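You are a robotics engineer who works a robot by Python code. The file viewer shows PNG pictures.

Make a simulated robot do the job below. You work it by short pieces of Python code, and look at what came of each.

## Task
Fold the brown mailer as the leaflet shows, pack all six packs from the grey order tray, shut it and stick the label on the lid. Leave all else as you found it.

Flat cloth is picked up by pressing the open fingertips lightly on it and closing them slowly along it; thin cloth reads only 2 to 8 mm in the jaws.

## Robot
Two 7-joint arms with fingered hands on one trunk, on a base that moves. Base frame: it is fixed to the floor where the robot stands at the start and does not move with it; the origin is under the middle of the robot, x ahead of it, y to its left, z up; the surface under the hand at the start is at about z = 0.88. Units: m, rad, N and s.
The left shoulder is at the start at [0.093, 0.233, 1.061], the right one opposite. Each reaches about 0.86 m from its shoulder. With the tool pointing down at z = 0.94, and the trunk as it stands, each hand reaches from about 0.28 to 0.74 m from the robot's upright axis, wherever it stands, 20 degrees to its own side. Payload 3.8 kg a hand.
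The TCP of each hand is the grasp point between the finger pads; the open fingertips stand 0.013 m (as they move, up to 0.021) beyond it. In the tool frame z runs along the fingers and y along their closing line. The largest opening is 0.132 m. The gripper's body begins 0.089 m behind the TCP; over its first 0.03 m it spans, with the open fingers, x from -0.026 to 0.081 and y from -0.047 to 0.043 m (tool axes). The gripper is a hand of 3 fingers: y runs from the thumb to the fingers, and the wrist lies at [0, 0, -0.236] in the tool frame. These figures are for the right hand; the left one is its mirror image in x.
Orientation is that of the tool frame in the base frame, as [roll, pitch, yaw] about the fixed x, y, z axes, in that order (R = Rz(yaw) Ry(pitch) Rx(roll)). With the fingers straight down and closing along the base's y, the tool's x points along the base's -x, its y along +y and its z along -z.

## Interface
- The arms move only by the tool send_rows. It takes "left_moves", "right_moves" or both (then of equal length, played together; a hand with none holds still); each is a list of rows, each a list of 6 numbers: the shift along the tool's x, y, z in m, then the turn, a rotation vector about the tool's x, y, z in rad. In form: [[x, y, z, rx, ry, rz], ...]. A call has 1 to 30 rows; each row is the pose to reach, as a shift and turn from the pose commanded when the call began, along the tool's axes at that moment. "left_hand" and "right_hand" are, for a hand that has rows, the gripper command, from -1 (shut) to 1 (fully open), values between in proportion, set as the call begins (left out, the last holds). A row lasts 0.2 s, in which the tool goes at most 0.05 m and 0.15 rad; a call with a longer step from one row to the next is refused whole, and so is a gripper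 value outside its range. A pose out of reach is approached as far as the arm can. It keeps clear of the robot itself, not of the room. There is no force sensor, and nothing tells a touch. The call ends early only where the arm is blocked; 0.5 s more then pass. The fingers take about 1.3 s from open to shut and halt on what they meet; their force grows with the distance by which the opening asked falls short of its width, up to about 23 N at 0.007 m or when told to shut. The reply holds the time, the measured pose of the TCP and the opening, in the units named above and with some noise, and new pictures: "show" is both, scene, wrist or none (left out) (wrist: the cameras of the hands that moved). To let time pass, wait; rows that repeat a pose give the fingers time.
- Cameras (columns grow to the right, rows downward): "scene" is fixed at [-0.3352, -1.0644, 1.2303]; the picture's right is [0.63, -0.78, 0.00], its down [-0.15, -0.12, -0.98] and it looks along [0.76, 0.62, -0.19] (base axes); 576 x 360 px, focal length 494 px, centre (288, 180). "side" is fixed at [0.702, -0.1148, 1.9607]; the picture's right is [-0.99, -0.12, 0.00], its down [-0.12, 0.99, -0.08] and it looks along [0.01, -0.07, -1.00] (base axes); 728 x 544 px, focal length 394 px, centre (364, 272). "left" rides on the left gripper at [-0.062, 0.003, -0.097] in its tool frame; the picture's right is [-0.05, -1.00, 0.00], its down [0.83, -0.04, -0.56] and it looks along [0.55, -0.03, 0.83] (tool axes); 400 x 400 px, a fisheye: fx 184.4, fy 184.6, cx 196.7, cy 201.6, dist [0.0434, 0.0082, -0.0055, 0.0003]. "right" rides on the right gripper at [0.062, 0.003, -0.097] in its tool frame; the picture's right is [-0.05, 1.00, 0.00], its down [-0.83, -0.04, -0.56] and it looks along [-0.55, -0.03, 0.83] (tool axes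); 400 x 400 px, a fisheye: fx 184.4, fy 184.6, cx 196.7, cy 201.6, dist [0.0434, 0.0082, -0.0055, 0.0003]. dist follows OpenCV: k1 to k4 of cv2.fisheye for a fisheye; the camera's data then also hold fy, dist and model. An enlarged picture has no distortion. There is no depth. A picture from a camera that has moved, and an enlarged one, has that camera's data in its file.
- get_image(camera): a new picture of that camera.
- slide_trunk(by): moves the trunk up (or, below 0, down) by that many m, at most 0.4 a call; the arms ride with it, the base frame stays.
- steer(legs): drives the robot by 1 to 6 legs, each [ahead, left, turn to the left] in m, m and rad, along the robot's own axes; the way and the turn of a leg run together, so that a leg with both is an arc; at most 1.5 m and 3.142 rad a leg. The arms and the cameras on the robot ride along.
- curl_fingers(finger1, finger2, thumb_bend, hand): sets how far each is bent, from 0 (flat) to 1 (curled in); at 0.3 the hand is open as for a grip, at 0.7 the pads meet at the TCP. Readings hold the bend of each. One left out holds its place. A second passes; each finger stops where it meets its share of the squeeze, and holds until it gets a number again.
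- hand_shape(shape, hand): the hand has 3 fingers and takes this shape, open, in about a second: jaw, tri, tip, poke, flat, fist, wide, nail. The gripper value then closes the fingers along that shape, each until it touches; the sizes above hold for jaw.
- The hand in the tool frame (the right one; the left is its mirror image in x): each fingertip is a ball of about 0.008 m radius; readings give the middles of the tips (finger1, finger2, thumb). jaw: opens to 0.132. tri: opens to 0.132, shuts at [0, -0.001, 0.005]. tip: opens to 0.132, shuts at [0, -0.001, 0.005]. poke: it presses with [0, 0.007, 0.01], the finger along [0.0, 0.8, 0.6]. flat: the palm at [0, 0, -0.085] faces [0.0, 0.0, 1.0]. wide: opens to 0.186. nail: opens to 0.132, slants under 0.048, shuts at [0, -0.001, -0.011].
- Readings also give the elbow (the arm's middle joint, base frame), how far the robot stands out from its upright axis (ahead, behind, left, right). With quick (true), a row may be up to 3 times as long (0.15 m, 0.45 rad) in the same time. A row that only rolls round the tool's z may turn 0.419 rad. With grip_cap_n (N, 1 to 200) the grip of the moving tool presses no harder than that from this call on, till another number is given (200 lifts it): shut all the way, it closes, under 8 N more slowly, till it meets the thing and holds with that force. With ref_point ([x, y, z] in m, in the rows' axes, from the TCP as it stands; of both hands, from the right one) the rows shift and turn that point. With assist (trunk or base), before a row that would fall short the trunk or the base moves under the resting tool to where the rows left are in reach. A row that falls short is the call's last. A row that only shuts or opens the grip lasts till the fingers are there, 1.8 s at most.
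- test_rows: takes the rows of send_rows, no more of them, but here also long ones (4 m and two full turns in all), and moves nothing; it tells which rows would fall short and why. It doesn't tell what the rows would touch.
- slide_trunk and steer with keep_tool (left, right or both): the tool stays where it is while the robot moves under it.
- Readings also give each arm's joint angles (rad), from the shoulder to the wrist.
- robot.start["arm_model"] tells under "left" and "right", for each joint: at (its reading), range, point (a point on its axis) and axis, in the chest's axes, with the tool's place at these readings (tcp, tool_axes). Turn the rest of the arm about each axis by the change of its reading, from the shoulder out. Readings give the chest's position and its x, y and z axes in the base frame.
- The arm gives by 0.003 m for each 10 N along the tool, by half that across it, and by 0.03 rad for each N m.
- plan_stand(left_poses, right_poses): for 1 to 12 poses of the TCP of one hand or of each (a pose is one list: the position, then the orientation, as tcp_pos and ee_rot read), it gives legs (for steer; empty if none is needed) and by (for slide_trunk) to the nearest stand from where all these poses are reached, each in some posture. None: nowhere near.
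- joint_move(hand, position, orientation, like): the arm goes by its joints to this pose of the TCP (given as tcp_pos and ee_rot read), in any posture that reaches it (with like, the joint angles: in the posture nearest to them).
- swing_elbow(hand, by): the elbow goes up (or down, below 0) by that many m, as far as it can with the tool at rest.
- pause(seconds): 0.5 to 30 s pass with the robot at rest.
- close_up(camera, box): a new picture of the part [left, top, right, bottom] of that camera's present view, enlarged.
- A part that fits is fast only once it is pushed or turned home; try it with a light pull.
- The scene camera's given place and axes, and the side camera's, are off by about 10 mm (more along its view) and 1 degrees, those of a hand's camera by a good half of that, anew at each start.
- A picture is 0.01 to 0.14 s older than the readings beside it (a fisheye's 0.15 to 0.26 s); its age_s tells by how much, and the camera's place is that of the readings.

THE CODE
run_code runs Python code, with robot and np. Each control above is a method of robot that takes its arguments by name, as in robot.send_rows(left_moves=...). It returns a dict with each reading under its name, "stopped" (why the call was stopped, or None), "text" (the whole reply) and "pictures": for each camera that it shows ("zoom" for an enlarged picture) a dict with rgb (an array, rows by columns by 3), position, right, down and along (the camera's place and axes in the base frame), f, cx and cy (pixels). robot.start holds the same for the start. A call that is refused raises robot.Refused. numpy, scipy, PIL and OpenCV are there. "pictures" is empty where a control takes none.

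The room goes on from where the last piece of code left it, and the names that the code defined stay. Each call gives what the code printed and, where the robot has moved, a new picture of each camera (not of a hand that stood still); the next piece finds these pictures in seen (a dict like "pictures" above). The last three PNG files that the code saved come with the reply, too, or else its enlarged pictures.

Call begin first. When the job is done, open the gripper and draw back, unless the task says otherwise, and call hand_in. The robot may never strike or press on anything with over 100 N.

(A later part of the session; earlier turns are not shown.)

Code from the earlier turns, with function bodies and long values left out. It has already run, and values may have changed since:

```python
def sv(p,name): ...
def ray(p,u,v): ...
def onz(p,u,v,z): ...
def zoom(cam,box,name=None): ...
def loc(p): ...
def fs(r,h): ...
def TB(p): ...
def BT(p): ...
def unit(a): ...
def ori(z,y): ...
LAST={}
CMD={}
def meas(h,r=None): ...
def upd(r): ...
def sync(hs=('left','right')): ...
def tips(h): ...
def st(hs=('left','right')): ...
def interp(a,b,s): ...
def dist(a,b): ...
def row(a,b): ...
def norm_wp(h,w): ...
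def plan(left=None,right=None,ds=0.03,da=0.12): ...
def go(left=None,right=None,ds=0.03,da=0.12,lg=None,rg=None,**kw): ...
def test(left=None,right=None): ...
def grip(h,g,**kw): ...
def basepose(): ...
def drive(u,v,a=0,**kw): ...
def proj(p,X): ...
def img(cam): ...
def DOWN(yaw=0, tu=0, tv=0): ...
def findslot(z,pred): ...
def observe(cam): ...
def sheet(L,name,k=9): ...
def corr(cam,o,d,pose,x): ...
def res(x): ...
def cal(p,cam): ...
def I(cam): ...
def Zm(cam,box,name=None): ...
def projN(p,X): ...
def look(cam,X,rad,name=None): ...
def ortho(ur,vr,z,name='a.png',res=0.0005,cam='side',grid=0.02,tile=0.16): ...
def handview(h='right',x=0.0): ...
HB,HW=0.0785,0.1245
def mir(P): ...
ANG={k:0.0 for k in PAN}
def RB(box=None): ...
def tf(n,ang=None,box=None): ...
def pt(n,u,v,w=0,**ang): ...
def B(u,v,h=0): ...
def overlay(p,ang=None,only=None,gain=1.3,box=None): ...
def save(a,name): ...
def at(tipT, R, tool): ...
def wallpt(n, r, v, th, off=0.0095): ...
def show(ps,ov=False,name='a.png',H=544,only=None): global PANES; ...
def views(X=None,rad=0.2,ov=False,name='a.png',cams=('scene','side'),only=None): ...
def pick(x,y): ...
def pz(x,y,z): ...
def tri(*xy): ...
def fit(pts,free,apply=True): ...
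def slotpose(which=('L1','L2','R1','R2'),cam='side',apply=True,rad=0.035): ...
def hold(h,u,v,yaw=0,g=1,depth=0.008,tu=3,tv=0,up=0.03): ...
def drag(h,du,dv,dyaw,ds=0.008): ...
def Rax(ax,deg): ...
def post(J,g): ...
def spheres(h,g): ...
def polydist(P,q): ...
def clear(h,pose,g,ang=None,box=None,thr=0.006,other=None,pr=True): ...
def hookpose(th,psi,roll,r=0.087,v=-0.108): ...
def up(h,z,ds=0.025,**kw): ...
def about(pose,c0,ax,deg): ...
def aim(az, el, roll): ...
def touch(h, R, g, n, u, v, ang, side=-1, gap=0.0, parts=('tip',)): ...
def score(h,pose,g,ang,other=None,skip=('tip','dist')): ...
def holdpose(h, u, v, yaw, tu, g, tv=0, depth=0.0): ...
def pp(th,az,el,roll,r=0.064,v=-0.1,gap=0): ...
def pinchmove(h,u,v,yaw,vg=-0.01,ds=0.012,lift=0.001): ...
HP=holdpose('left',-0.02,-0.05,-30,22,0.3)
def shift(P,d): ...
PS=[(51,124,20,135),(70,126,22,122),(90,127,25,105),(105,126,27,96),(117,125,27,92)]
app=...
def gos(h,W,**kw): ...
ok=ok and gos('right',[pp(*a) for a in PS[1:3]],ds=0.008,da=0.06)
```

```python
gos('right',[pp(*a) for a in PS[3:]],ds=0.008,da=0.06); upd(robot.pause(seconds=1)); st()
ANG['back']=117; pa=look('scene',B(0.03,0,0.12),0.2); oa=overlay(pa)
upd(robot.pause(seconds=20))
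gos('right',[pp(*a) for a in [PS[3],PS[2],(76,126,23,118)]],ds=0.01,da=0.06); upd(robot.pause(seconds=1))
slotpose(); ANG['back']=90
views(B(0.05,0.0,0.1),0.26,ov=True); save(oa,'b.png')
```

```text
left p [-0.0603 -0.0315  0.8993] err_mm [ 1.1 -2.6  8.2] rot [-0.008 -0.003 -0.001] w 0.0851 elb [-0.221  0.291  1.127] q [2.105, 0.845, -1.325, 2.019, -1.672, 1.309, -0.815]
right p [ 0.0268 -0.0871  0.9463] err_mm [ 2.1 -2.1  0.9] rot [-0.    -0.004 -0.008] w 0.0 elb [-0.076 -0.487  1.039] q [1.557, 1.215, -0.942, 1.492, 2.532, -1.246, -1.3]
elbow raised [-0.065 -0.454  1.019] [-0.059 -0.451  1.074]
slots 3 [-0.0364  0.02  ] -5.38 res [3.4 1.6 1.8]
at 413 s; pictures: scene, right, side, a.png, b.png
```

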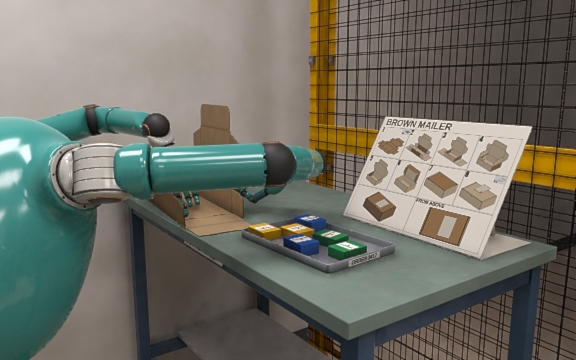

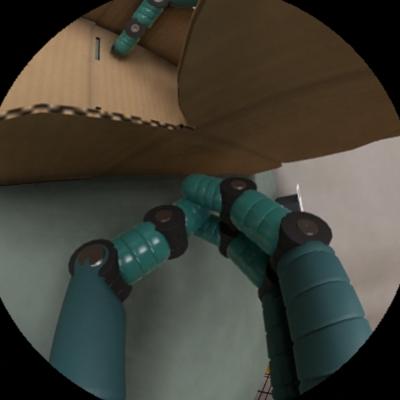

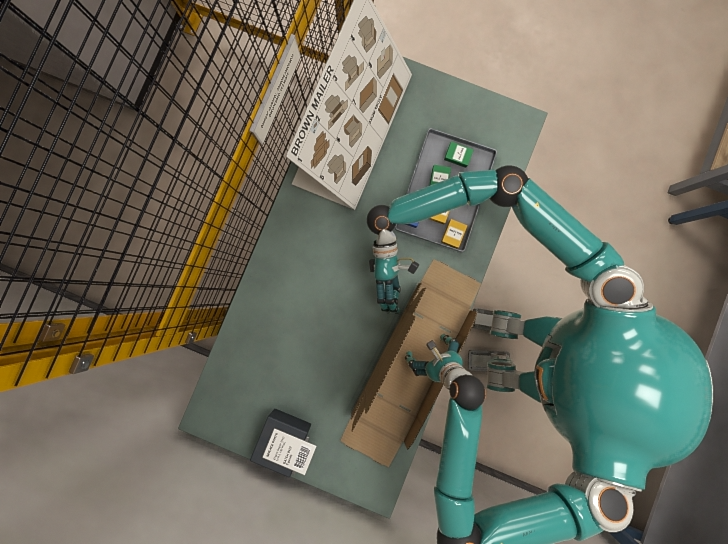

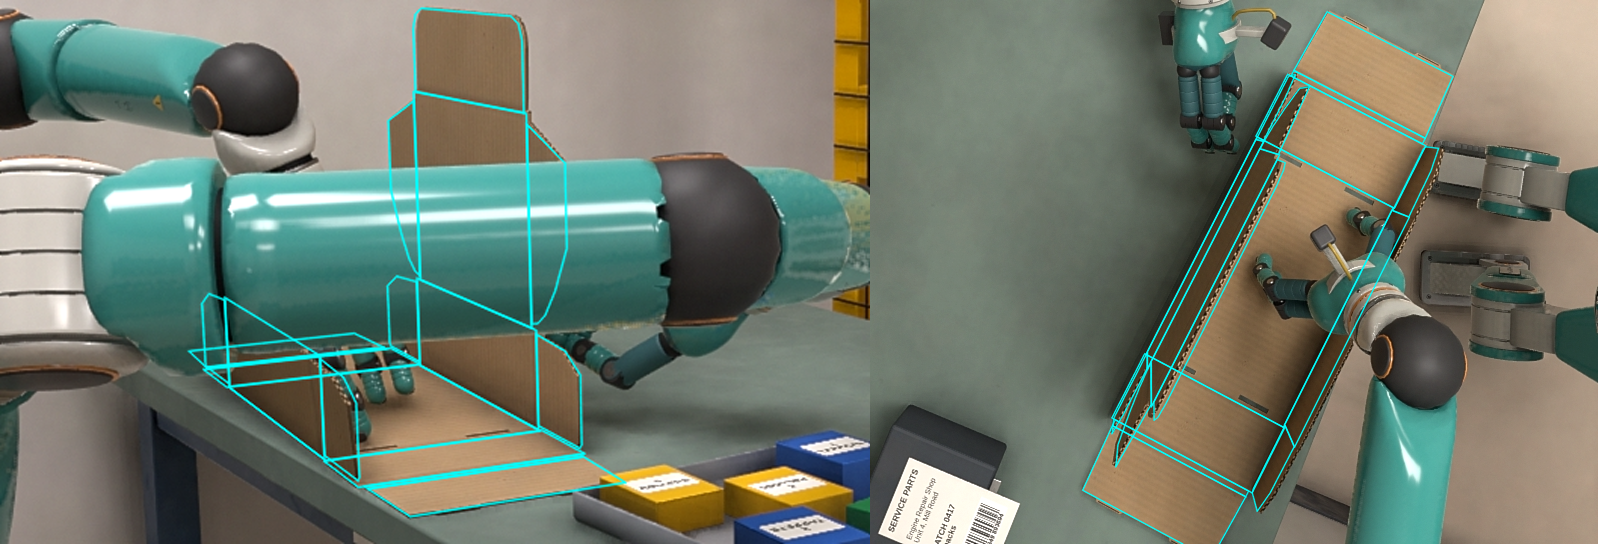

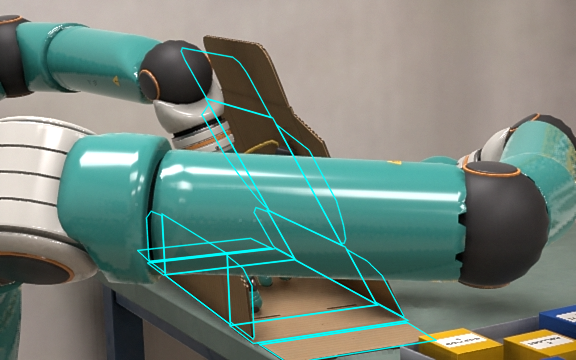

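```python
def sethold(h,u,v,yaw,tu,g,tv=0,depth=0.008,z=0.915):
    HP=holdpose(h,u,v,yaw,tu,g,tv); 
    if CMD[h][0][2]<z: up(h,z,ds=0.015)
    go(**{h:(np.r_[HP[0][:2],CMD[h][0][2]],HP[1]),h[0]+'g':g},ds=0.02)
    go(**{h:(HP[0]+[0,0,0.008],HP[1])},ds=0.02); go(**{h:(HP[0]+[0,0,-depth],HP[1])},ds=0.005)
sethold('left',-0.004,0.02,0,10,0.6); st(['left']); print(tips('left'))
slotpose(('R2','L2'))
def ep(n,ph,az,el,roll,a=0.056,zz=0.036,gap=0,h='right'):
    s=1 if n[-1]=='L' else -1; u=(HB+zz)*(1 if n[3]=='B' else -1)
    return touch(h,aim(az,el,roll),-1,n,u,s*(0.1215+a),{n:ph},gap=gap)
ES=[(-5,130,30,90),(20,122,30,90),(45,110,32,90),(70,98,34,90),(90,88,35,90),(105,82,35,90),(119,76,35,90)]
for a in ES: print(a[0],end=''); clear('right',ep('earBR',*a),-1,dict(earBR=a[0]),other=('left',CMD['left'],0.6),thr=0.008)
pre=shift(ep('earBR',*ES[0],gap=0.015),[0,0,0.015])
for w in plan(right=[pre,ep('earBR',*ES[0])],ds=0.025)['right']: clear('right',w,-1,thr=0.008)
test(right=[pre]+[ep('earBR',*a) for a in ES])
views(B(0.0,0.0,0.05),0.22,ov=True);
```

```text
left p [-0.0381  0.0369  0.8973] err_mm [ 0.9 -2.3  7.3] rot [-0.007 -0.006 -0.   ] w 0.104 elb [-0.231  0.297  1.134] q [2.135, 0.874, -1.365, 1.843, -1.552, 1.461, -0.497]
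[[-0.0195  0.0956  0.8962]
 [-0.0432  0.099   0.891 ]
 [-0.0427 -0.0255  0.8919]]
slots 2 [-0.0373  0.0185] -5.53 res [0. 0.]
-5    f1dist/earBR:-0 f1tip/earBR:0 f1mid/earBR:2
20    f1dist/earBR:-0 f1tip/earBR:-0 f1mid/earBR:4
45    f1dist/earBR:-0 f1tip/earBR:-0 f1mid/earBR:3
70    f1dist/earBR:-0 f1tip/earBR:0 f1mid/earBR:3 f2dist/earBR:5 f2tip/earBR:5 thtip/earBR:7 f2mid/earBR:8
90    f1dist/earBR:-1 f1tip/earBR:-0 f2dist/earBR:0 f2tip/earBR:1 f1mid/earBR:2 f2mid/earBR:3 thtip/earBR:5
105    f2dist/earBR:-1 f2tip/earBR:-0 f2mid/earBR:2 f1dist/earBR:4 f1tip/earBR:4 thtip/earBR:6
119    f2dist/earBR:-1 f2tip/earBR:-0 f2mid/earBR:2 f1dist/earBR:7 f1tip/earBR:7 thtip/earBR:8
    
    
    
    
    
    f1dist/earBR:5 f1tip/earBR:5 f1mid/earBR:8
every row is in reach
right fingertips at the last pose, as now bent (base frame): [[0.527, -0.05, 0.919], [0.547, -0.063, 0.919], [0.535, -0.059, 0.919]]
at 417 s; pictures: scene, left, side, a.png
```

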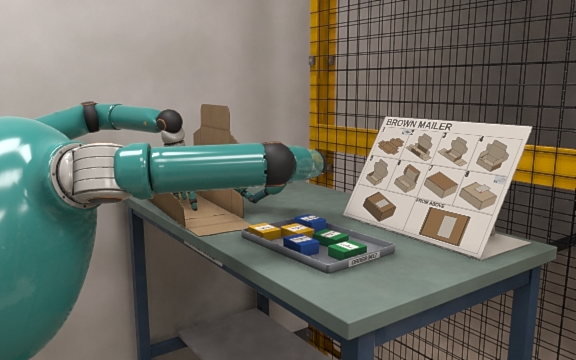

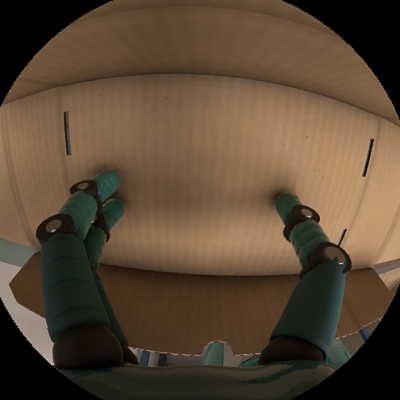

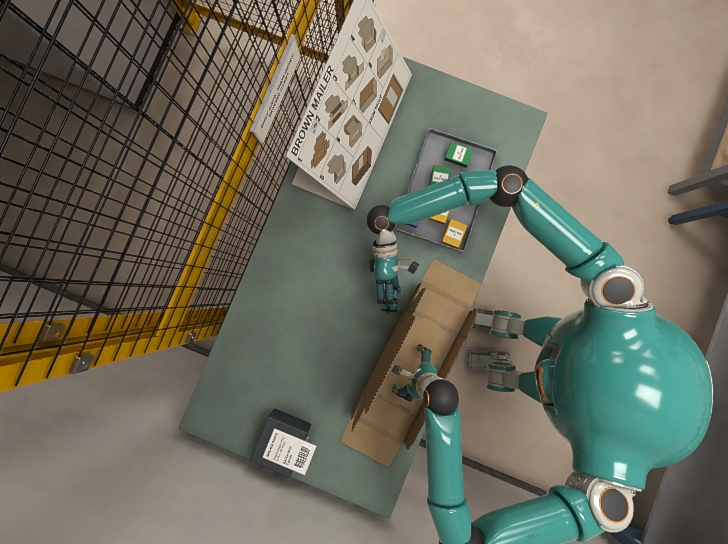

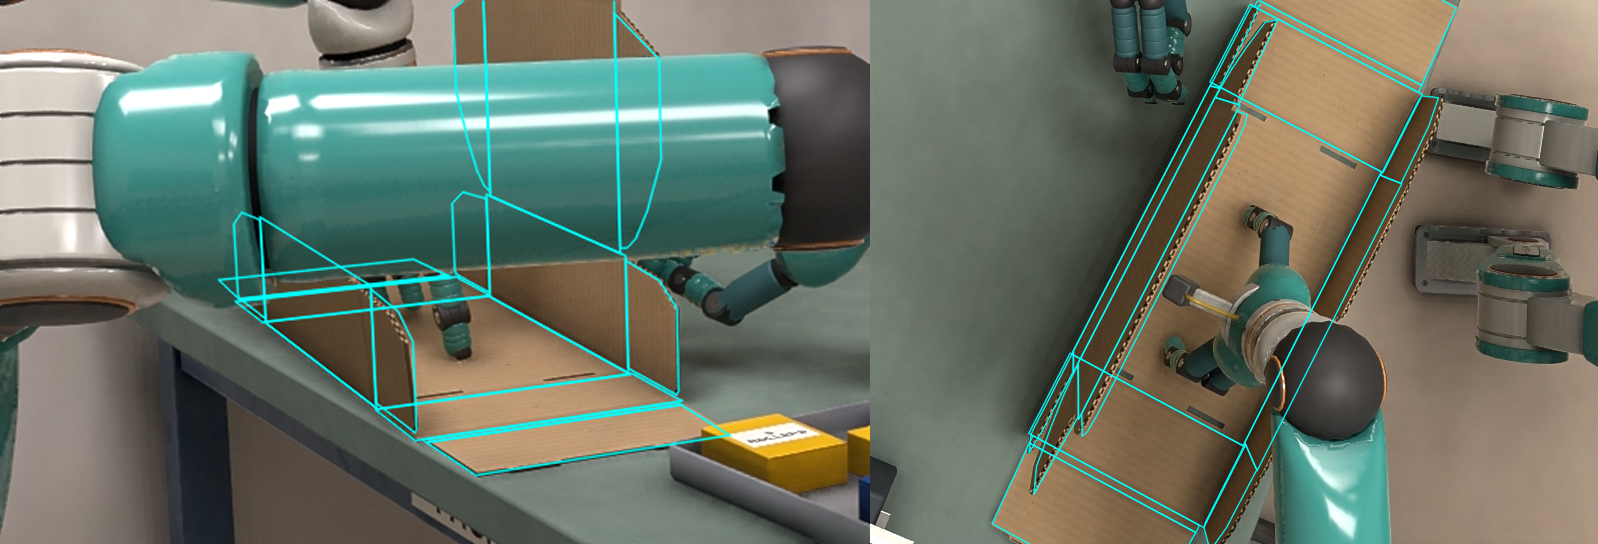

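```python
gos('right',[pre,ep('earBR',*ES[0])],ds=0.02)
ok=go(right=[ep('earBR',*a) for a in ES[1:]],ds=0.008,da=0.08); upd(robot.pause(seconds=1)); st()
ANG['earBR']=119; pa=look('side',B(0.03,-0.1,0.04),0.1)
upd(robot.pause(seconds=20))
go(right=[ep('earBR',*ES[5]),ep('earBR',*ES[4]),shift(ep('earBR',*ES[4]),[0,-0.035,0.02])],ds=0.012); upd(robot.pause(seconds=1))
oa=overlay(pa); ANG['earBR']=90; pb=look('side',B(0.03,-0.1,0.04),0.1); show([pb],ov=True); save(np.hstack([overlay(pb),oa]),'a.png')
```

```text
left p [-0.0383  0.037   0.8975] err_mm [ 0.7 -2.3  7.5] rot [-0.009 -0.006 -0.001] w 0.1055 elb [-0.229  0.3    1.135] q [2.149, 0.881, -1.358, 1.845, -1.541, 1.471, -0.497]
right p [-0.0351 -0.0868  0.9209] err_mm [ 0.4  0.4 -0.3] rot [-0.001 -0.001  0.002] w 0.0 elb [-0.137 -0.561  1.107] q [1.7, 1.602, -1.222, 2.449, 1.07, -0.527, 0.66]
at 448 s; pictures: scene, right, side, a.png
```

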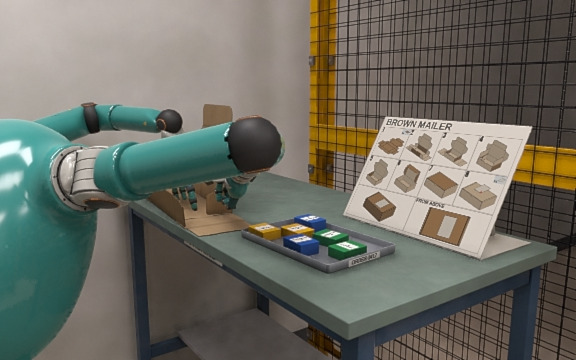

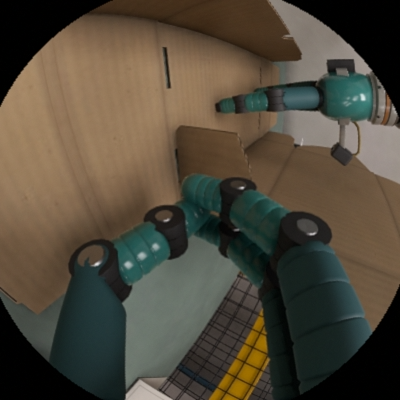

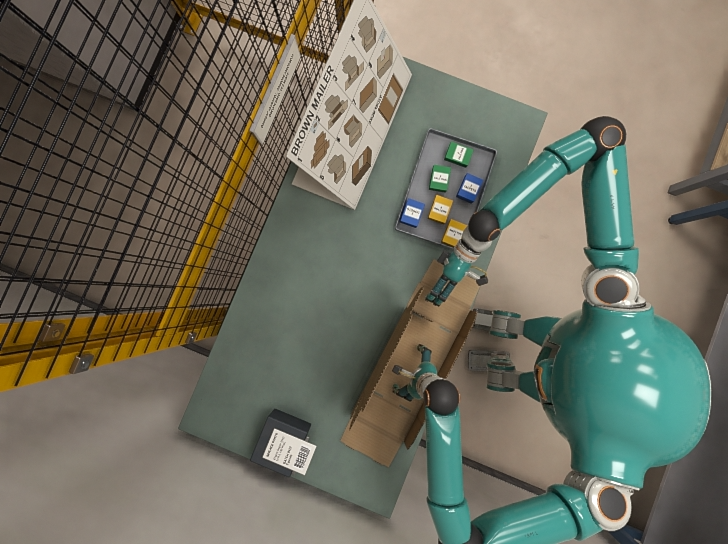

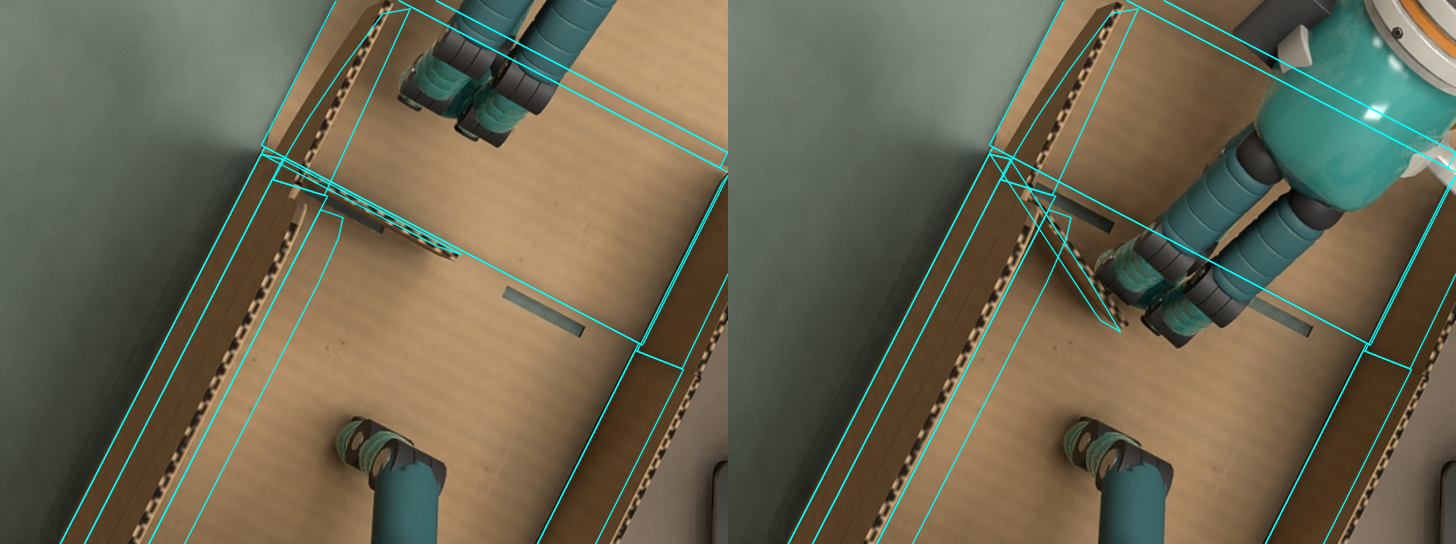

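```python
ANG.update(earBR=91,back=88.5,front=85)
p,R=CMD['right']; go(right=(p+[-0.0,-0.06,0.08],R)); up('left',0.915)
r=drive(-0.59,-0.12,np.radians(3),keep_tool='both'); sync(); st(); print(r['text'][:200])
slotpose(('R2','L2'))
def fp(th,az,el,roll,r=0.06,v=-0.085,gap=0): return touch('right',aim(az,el,roll),-1,'front',-HB-r,v,dict(front=th),gap=gap)
FS=[(80,40,35,90),(100,42,38,90),(117,45,42,90)]
HP=holdpose('left',0.002,0.0,0,9,0.6)
clear('left',HP,0.6,dict(front=117))
for a in FS: print(a[0],end=''); clear('right',fp(*a),-1,dict(front=a[0]),other=('left',HP,0.6),thr=0.008)
pre=[shift(fp(80,60,35,90,v=-0.2),[-0.01,0,0.09]),shift(fp(*FS[0]),[-0.025,-0.03,0.06]),shift(fp(*FS[0]),[-0.01,0,0.0])]
for w in plan(right=pre,ds=0.03)['right']: clear('right',w,-1,thr=0.008)
test(right=pre+[fp(*a) for a in FS])
save(np.zeros((8,8,3),np.uint8),'a.png')
```

```text
base [-0.5872 -0.1254  0.0613] None
left p [-0.0387  0.039   0.9145] err_mm [0. 0. 0.] rot [0. 0. 0.] w 0.1062 elb [-0.245  0.289  1.137] q [2.115, 1.07, -1.346, 1.735, -1.52, 1.522, -0.569]
right p [-0.0179 -0.2125  1.0208] err_mm [0. 0. 0.] rot [0. 0. 0.] w 0.0 elb [-0.275 -0.589  1.122] q [1.915, 1.438, -1.187, 1.691, 2.429, -0.951, -0.862]
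t: 455.7
left_tcp_pos: [0.5663, 0.0639, 0.9145]
left_ee_rot: [3.115, 0.172, 2.776]
left_width: 0.1062
left_shape: jaw
left_bend: [0.38, 0.38, 0.38]
left_fingertips: [[-0.0127, 0.0601, 0.0047], [0.0122
slots 2 [-0.0374  0.0185] -5.55 res [0. 0.]
    f2tip/base:-2 thtip/base:-2 f1tip/base:1 f2dist/base:2 f2tip/table:2 thtip/table:2 thdist/base:2 f1dist/base:6 f1tip/table:6
80    f2dist/front:-2 f2tip/front:-0 f2mid/front:8
100    f2tip/front:0 f2dist/front:0
117    f2tip/front:0 f2dist/front:1
    
    
    
    
    
    
    
    
    
    
    
    
    
right hand would fall short: row 1, 2, 3, 4 (row 1: joint 4 at its end (1 is at the shoulder); short by 0.019 m and 0.052 rad; another posture of the arm reaches the last pose; with assist the robot looks for a place from which the rows are in reach)
right fingertips at the last pose, as now bent (base frame): [[0.461, 0.007, 0.943], [0.472, -0.014, 0.942], [0.464, -0.005, 0.943]]
at 456 s; pictures: scene, right, left, side, a.png
```

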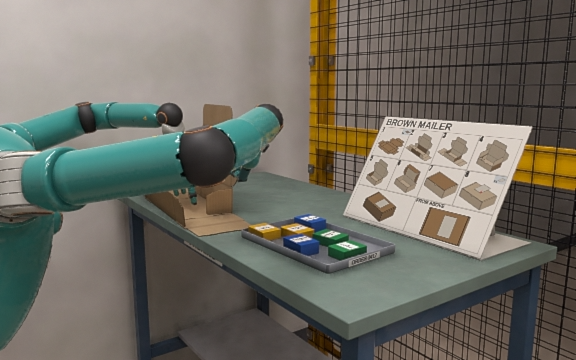

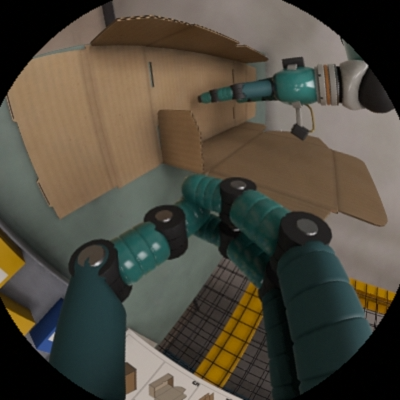

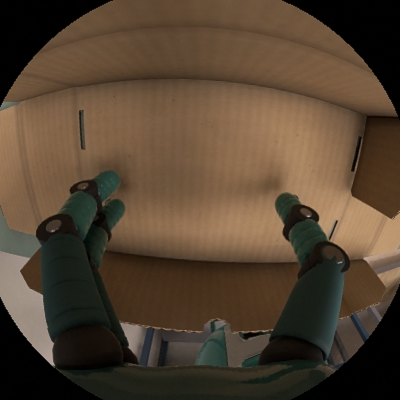

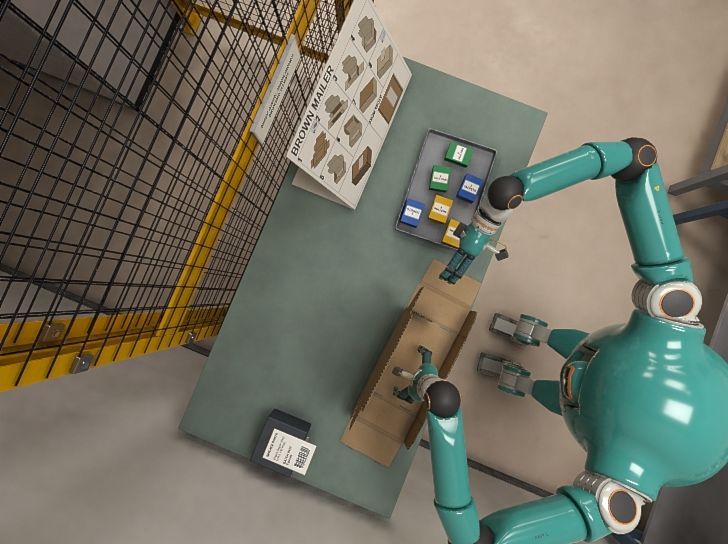

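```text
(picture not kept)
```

```python
FS=[(80,15,58,0),(100,15,58,0),(117,15,58,0)]
for a in FS: print(a[0],end=''); clear('right',fp(*a,v=-0.06),-1,dict(front=a[0]),other=('left',HP,0.6),thr=0.008)
pre=[shift(fp(80,30,60,20,v=-0.15),[-0.01,0,0.08]),shift(fp(*FS[0],v=-0.06),[-0.015,-0.01,0.05]),shift(fp(*FS[0],v=-0.06),[-0.008,0,0.0])]
for w in plan(right=pre,ds=0.05,da=0.4)['right']: clear('right',w,-1,thr=0.008)
EF=[(-8,10,62,0),(20,25,60,0),(45,45,58,0),(70,65,56,0),(90,82,55,0),(105,92,55,0),(120,100,55,0)]
ANG['front']=89
for a in EF: print(a[0],end=''); clear('right',ep('earFR',*a,a=0.054,zz=0.04),-1,dict(earFR=a[0]),other=('left',HP,0.6),thr=0.008)
test(right=pre+[fp(*a,v=-0.06) for a in FS]+[ep('earFR',*a,a=0.054,zz=0.04) for a in EF])
save(np.zeros((8,8,3),np.uint8),'a.png')
```

```text
80    f2tip/front:-0 f2dist/front:2
100    f2tip/front:0 f2dist/front:3
117    f2tip/front:0 f2dist/front:3 thtip/front:6
    
    
    
    
    
    
    
    
-8    f2tip/earFR:0 f2dist/earFR:2
20    f2tip/earFR:0 f2dist/earFR:1
45    f2tip/earFR:-0 f2dist/earFR:1
70    f2tip/earFR:-0 f2dist/earFR:1 f2mid/earFR:8
90    f2tip/earFR:-0 f2dist/earFR:1 f2mid/earFR:7
105    f2tip/earFR:-0 f2dist/earFR:0 f2mid/earFR:5
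120    thmid/earBR:-4 f2dist/earFR:-0 f2tip/earFR:0 f2mid/earFR:2 thdist/earBR:3
every row is in reach
right fingertips at the last pose, as now bent (base frame): [[0.496, -0.062, 0.915], [0.5, -0.042, 0.928], [0.5, -0.054, 0.923]]
at 456 s; pictures: scene, side, a.png
```

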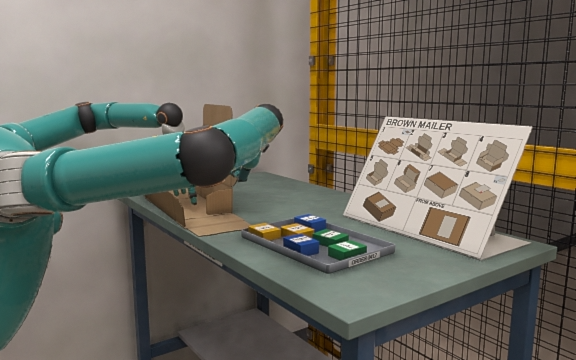

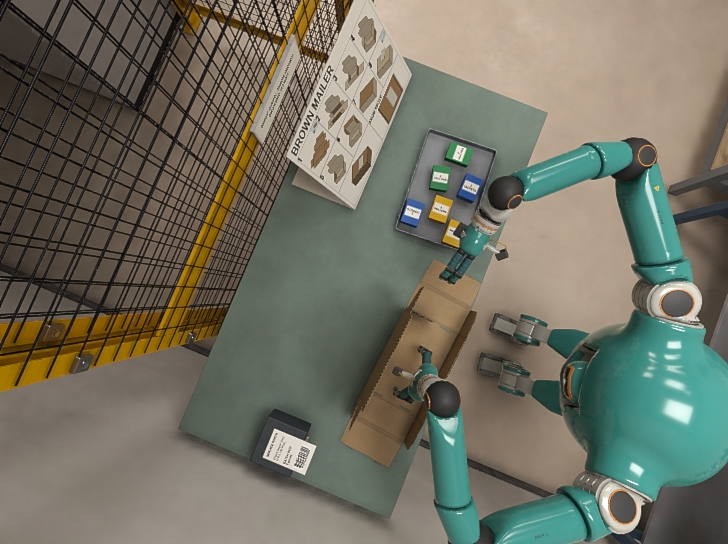

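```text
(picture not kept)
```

```python
sethold('left',0.002,0.0,0,9,0.6); slotpose(('R2','L2'))
gos('right',pre,ds=0.025)
FS[-1]=(116,15,58,0)
go(right=[fp(*a,v=-0.06) for a in FS],ds=0.008); upd(robot.pause(seconds=15)); st()
go(right=[fp(*FS[1],v=-0.06),fp(*FS[0],v=-0.06,gap=0.004)],ds=0.01); upd(robot.pause(seconds=1)); slotpose(('R2','L2'))
ANG['front']=90
views(B(0.0,-0.03,0.05),0.16,ov=True,only=['base','front','earFR','earFL','earBR','back']);
```

```text
slots 2 [-0.0375  0.0185] -5.53 res [0. 0.]
left p [-0.0345  0.0177  0.8974] err_mm [ 0.9 -0.6  7.5] rot [-0.009 -0.004  0.001] w 0.1053 elb [-0.235  0.27   1.126] q [2.087, 1.005, -1.349, 1.696, -1.539, 1.499, -0.557]
right p [-0.1176 -0.0416  0.9421] err_mm [-2.  -1.2  1.5] rot [-0.     0.006 -0.002] w 0.0 elb [-0.199 -0.346  1.22 ] q [2.489, 0.679, -1.587, 1.997, 1.396, -1.358, 0.222]
slots 2 [-0.0374  0.0183] -5.48 res [0. 0.]
at 482 s; pictures: scene, right, left, side, a.png
```

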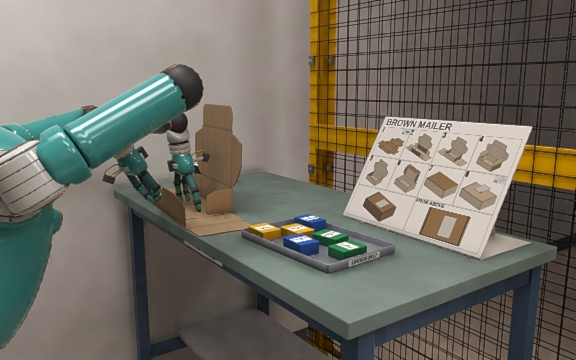

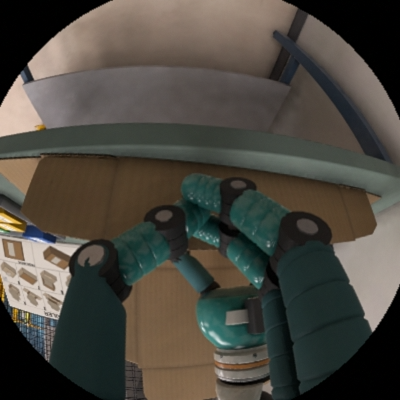

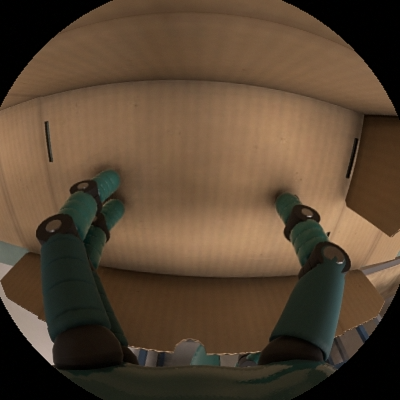

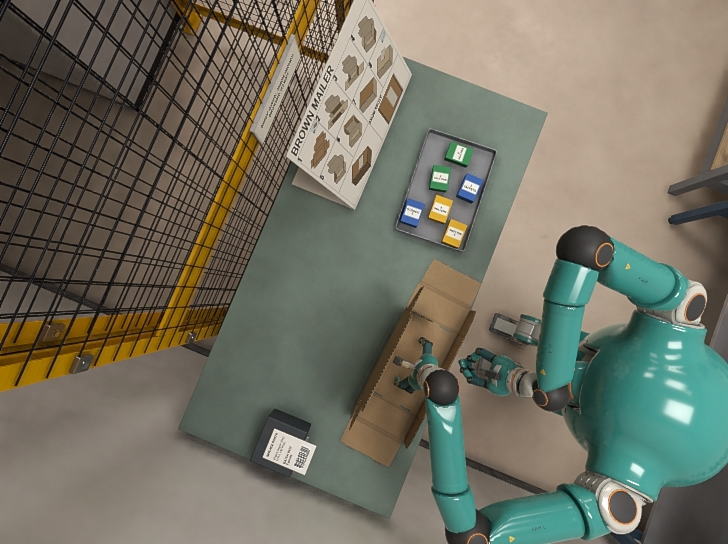

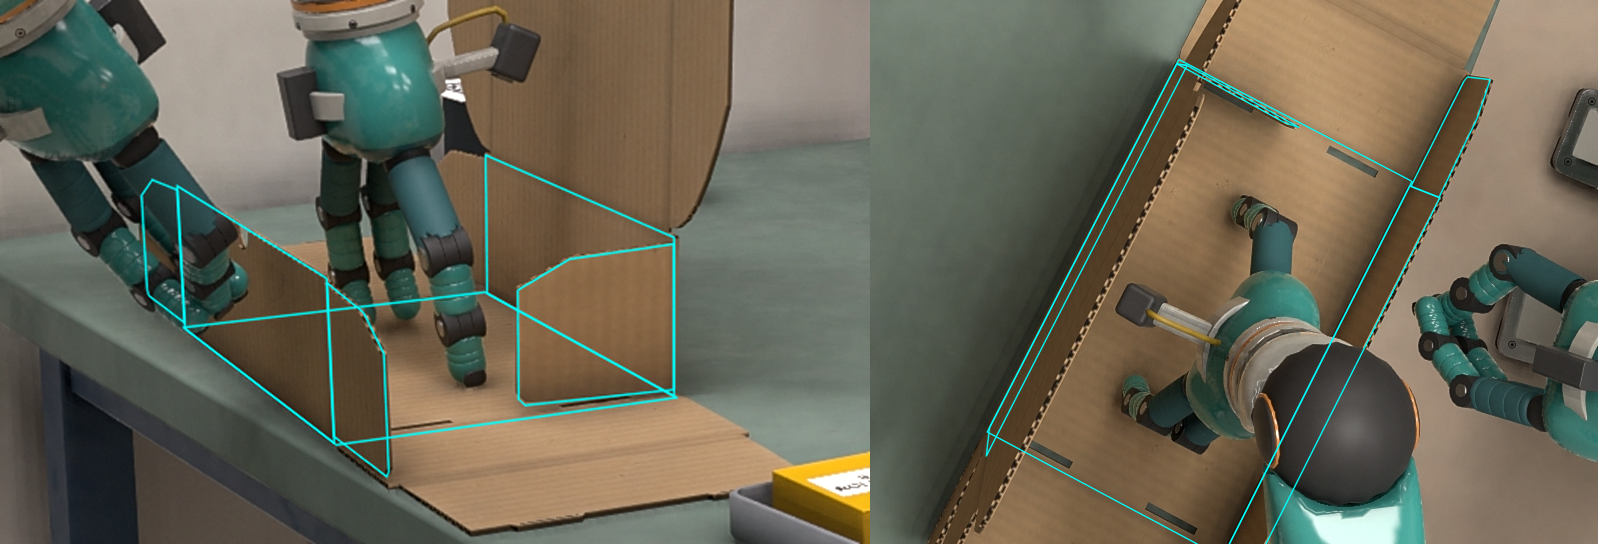

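```python
ANG['front']=89.5
EF[-1]=(121,100,55,0)
def efr(a,gap=0): return ep('earFR',*a,a=0.054,zz=0.04,gap=gap)
go(right=[shift(CMD['right'],[-0.008,0,0]),efr(EF[0],0.01)],ds=0.02)
go(right=[efr(a) for a in EF],ds=0.008,da=0.08); upd(robot.pause(seconds=20)); st()
go(right=[efr(EF[5]),efr(EF[4]),shift(efr(EF[4]),[0,-0.03,0.02]),shift(efr(EF[4]),[-0.02,-0.09,0.08])],ds=0.012); upd(robot.pause(seconds=1))
ANG['earFR']=91; slotpose(('L1','L2'),apply=False)
views(B(0.0,-0.08,0.05),0.13,ov=True,only=['base','front','earFR','earFL','earBR','back']);
```

```text
left p [-0.0345  0.0175  0.8971] err_mm [ 1.  -0.8  7.2] rot [-0.01  -0.005 -0.001] w 0.1048 elb [-0.234  0.268  1.127] q [2.084, 1.004, -1.351, 1.698, -1.541, 1.496, -0.557]
right p [-0.0709 -0.0933  0.9243] err_mm [-0.3 -0.7  2. ] rot [ 0.002  0.    -0.004] w 0.0 elb [-0.2   -0.493  1.131] q [2.1, 1.073, -1.433, 1.74, 2.084, -0.967, -2.154]
slots 2 [-0.038   0.0183] -5.5 res [0.6 0.6]
at 514 s; pictures: scene, right, side, a.png
```

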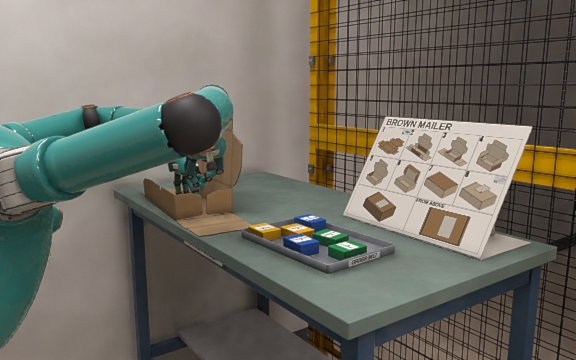

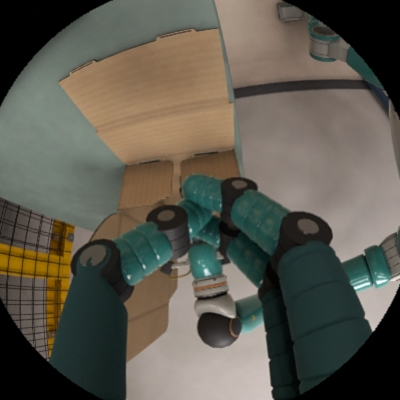

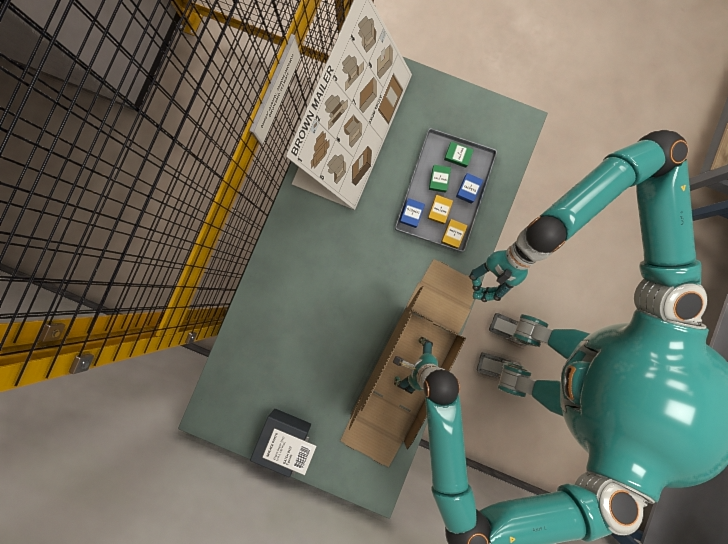

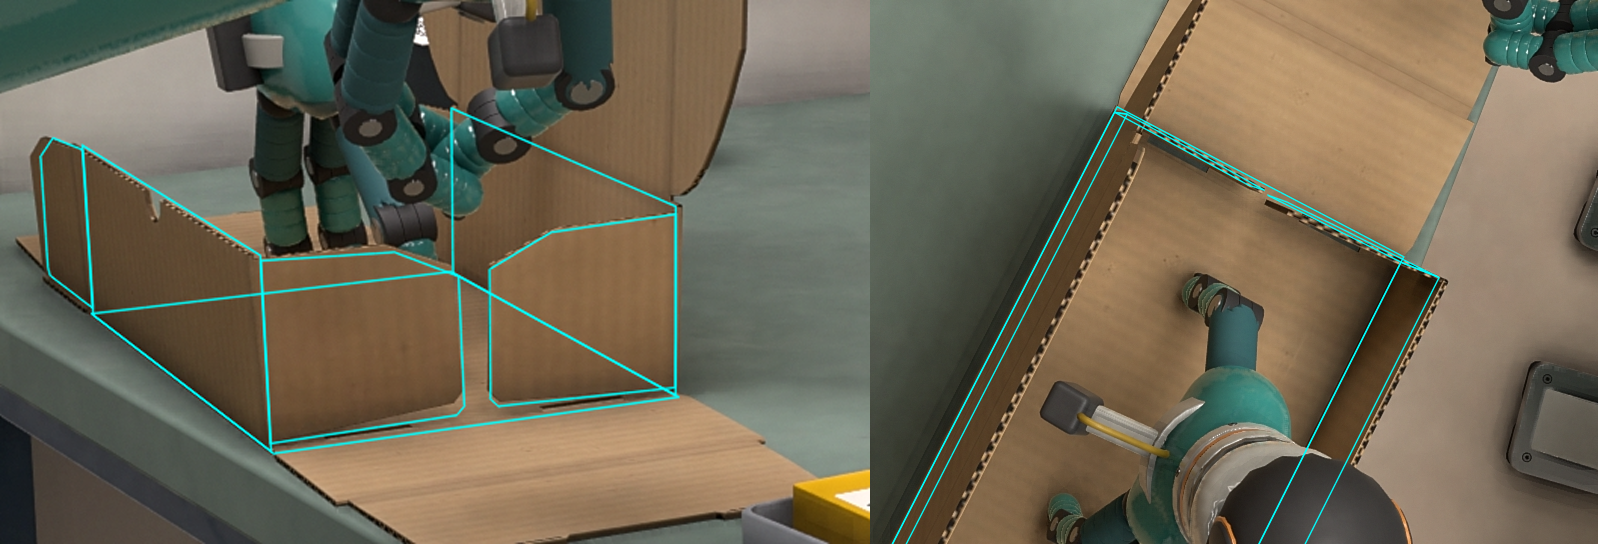

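```python
ANG.update(front=87,earFR=92)
p,R=CMD['right']; go(right=(p+[-0.03,-0.08,0.03],R))
pinchmove('left',-0.02,0.01,-26,vg=0.02); st()
slotpose(('L1','L2','R2'),apply=False)
views(B(0.0,0.0,0.05),0.28,ov=True);
```

```text
left p [-0.0811  0.0628  1.0025] err_mm [0.6 0.4 2.5] rot [0.    0.    0.003] w 0.0464 elb [-0.269  0.302  1.18 ] q [2.257, 1.166, -1.318, 1.703, -1.257, 1.688, 0.565]
right p [-0.1341 -0.2895  1.0334] err_mm [-1.   0.7  1. ] rot [-0.001  0.003 -0.   ] w 0.0 elb [-0.367 -0.638  1.17 ] q [2.175, 1.765, -1.297, 2.089, 2.248, -1.168, -2.035]
slots 3 [-0.0302  0.0119] -30.9 res [8.7 2.2 9.7]
at 529 s; pictures: scene, right, left, side, a.png
```

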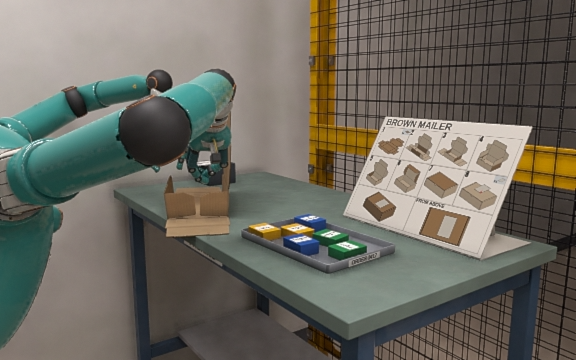

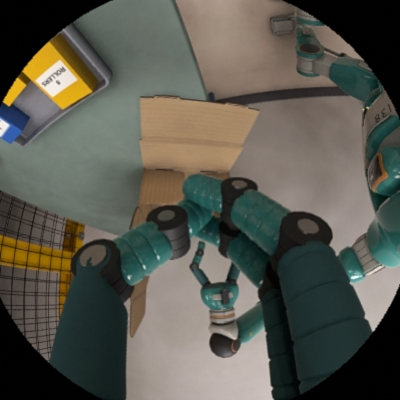

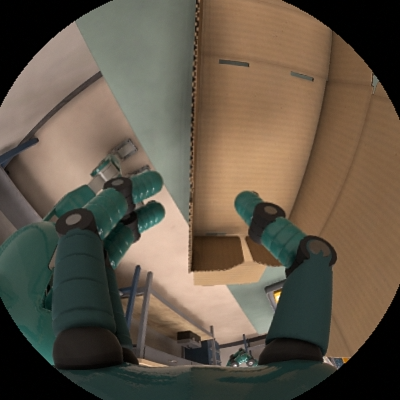

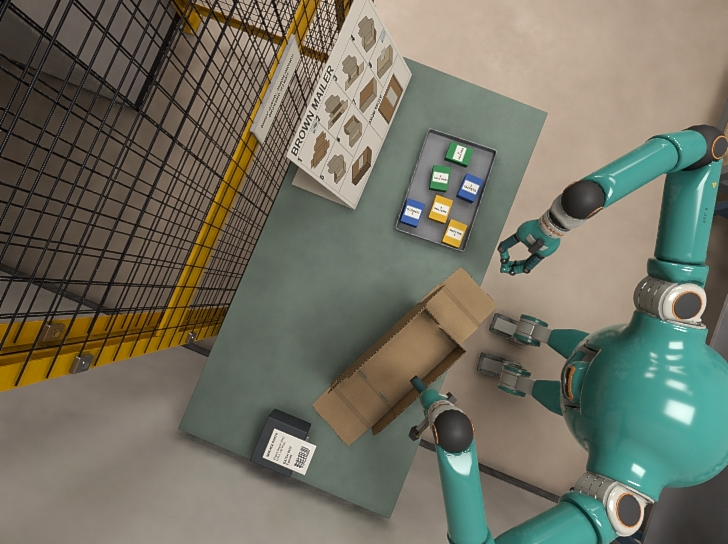

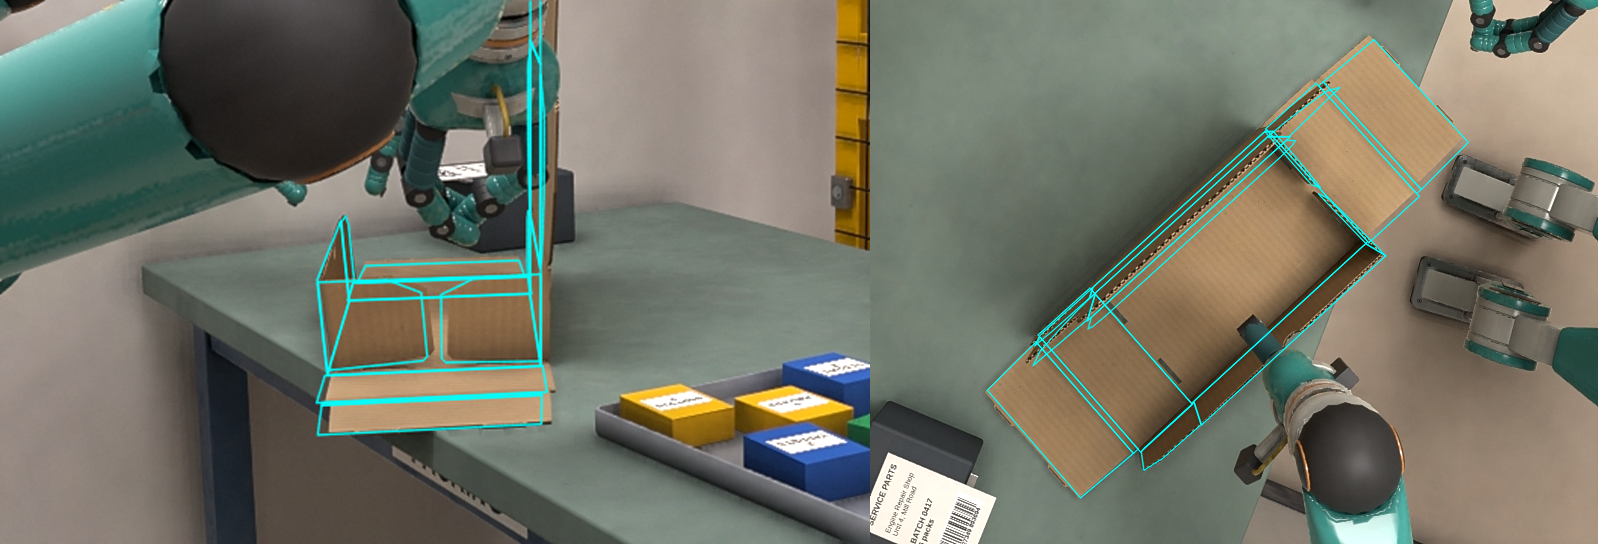

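```python
r=drive(-0.63,-0.12,np.radians(0),keep_tool='both'); sync()
sethold('left',-0.004,0.045,0,9,0.2,depth=0.009); st(); print(tips('left'))
show([look('side',B(0,-0.2,0),0.12),look('side',B(0,0.2,0),0.12)])
```

```text
base [-0.6342 -0.1142 -0.0067] None
left p [-0.0033  0.0531  0.8977] err_mm [0.6 0.9 8.6] rot [-0.01  -0.004  0.   ] w 0.0779 elb [-0.26   0.266  1.114] q [2.042, 1.042, -1.328, 1.424, -1.515, 1.47, -1.166]
right p [-0.1364 -0.2908  1.034 ] err_mm [-2.4 -1.4  0.4] rot [-0.    -0.002 -0.001] w 0.0 elb [-0.387 -0.611  1.171] q [2.217, 1.578, -1.354, 1.874, 2.244, -1.201, -2.126]
[[ 0.0286  0.0902  0.8957]
 [ 0.0082  0.1016  0.8926]
 [-0.0232  0.0099  0.8932]]
at 537 s; pictures: scene, left, side, a.png
```

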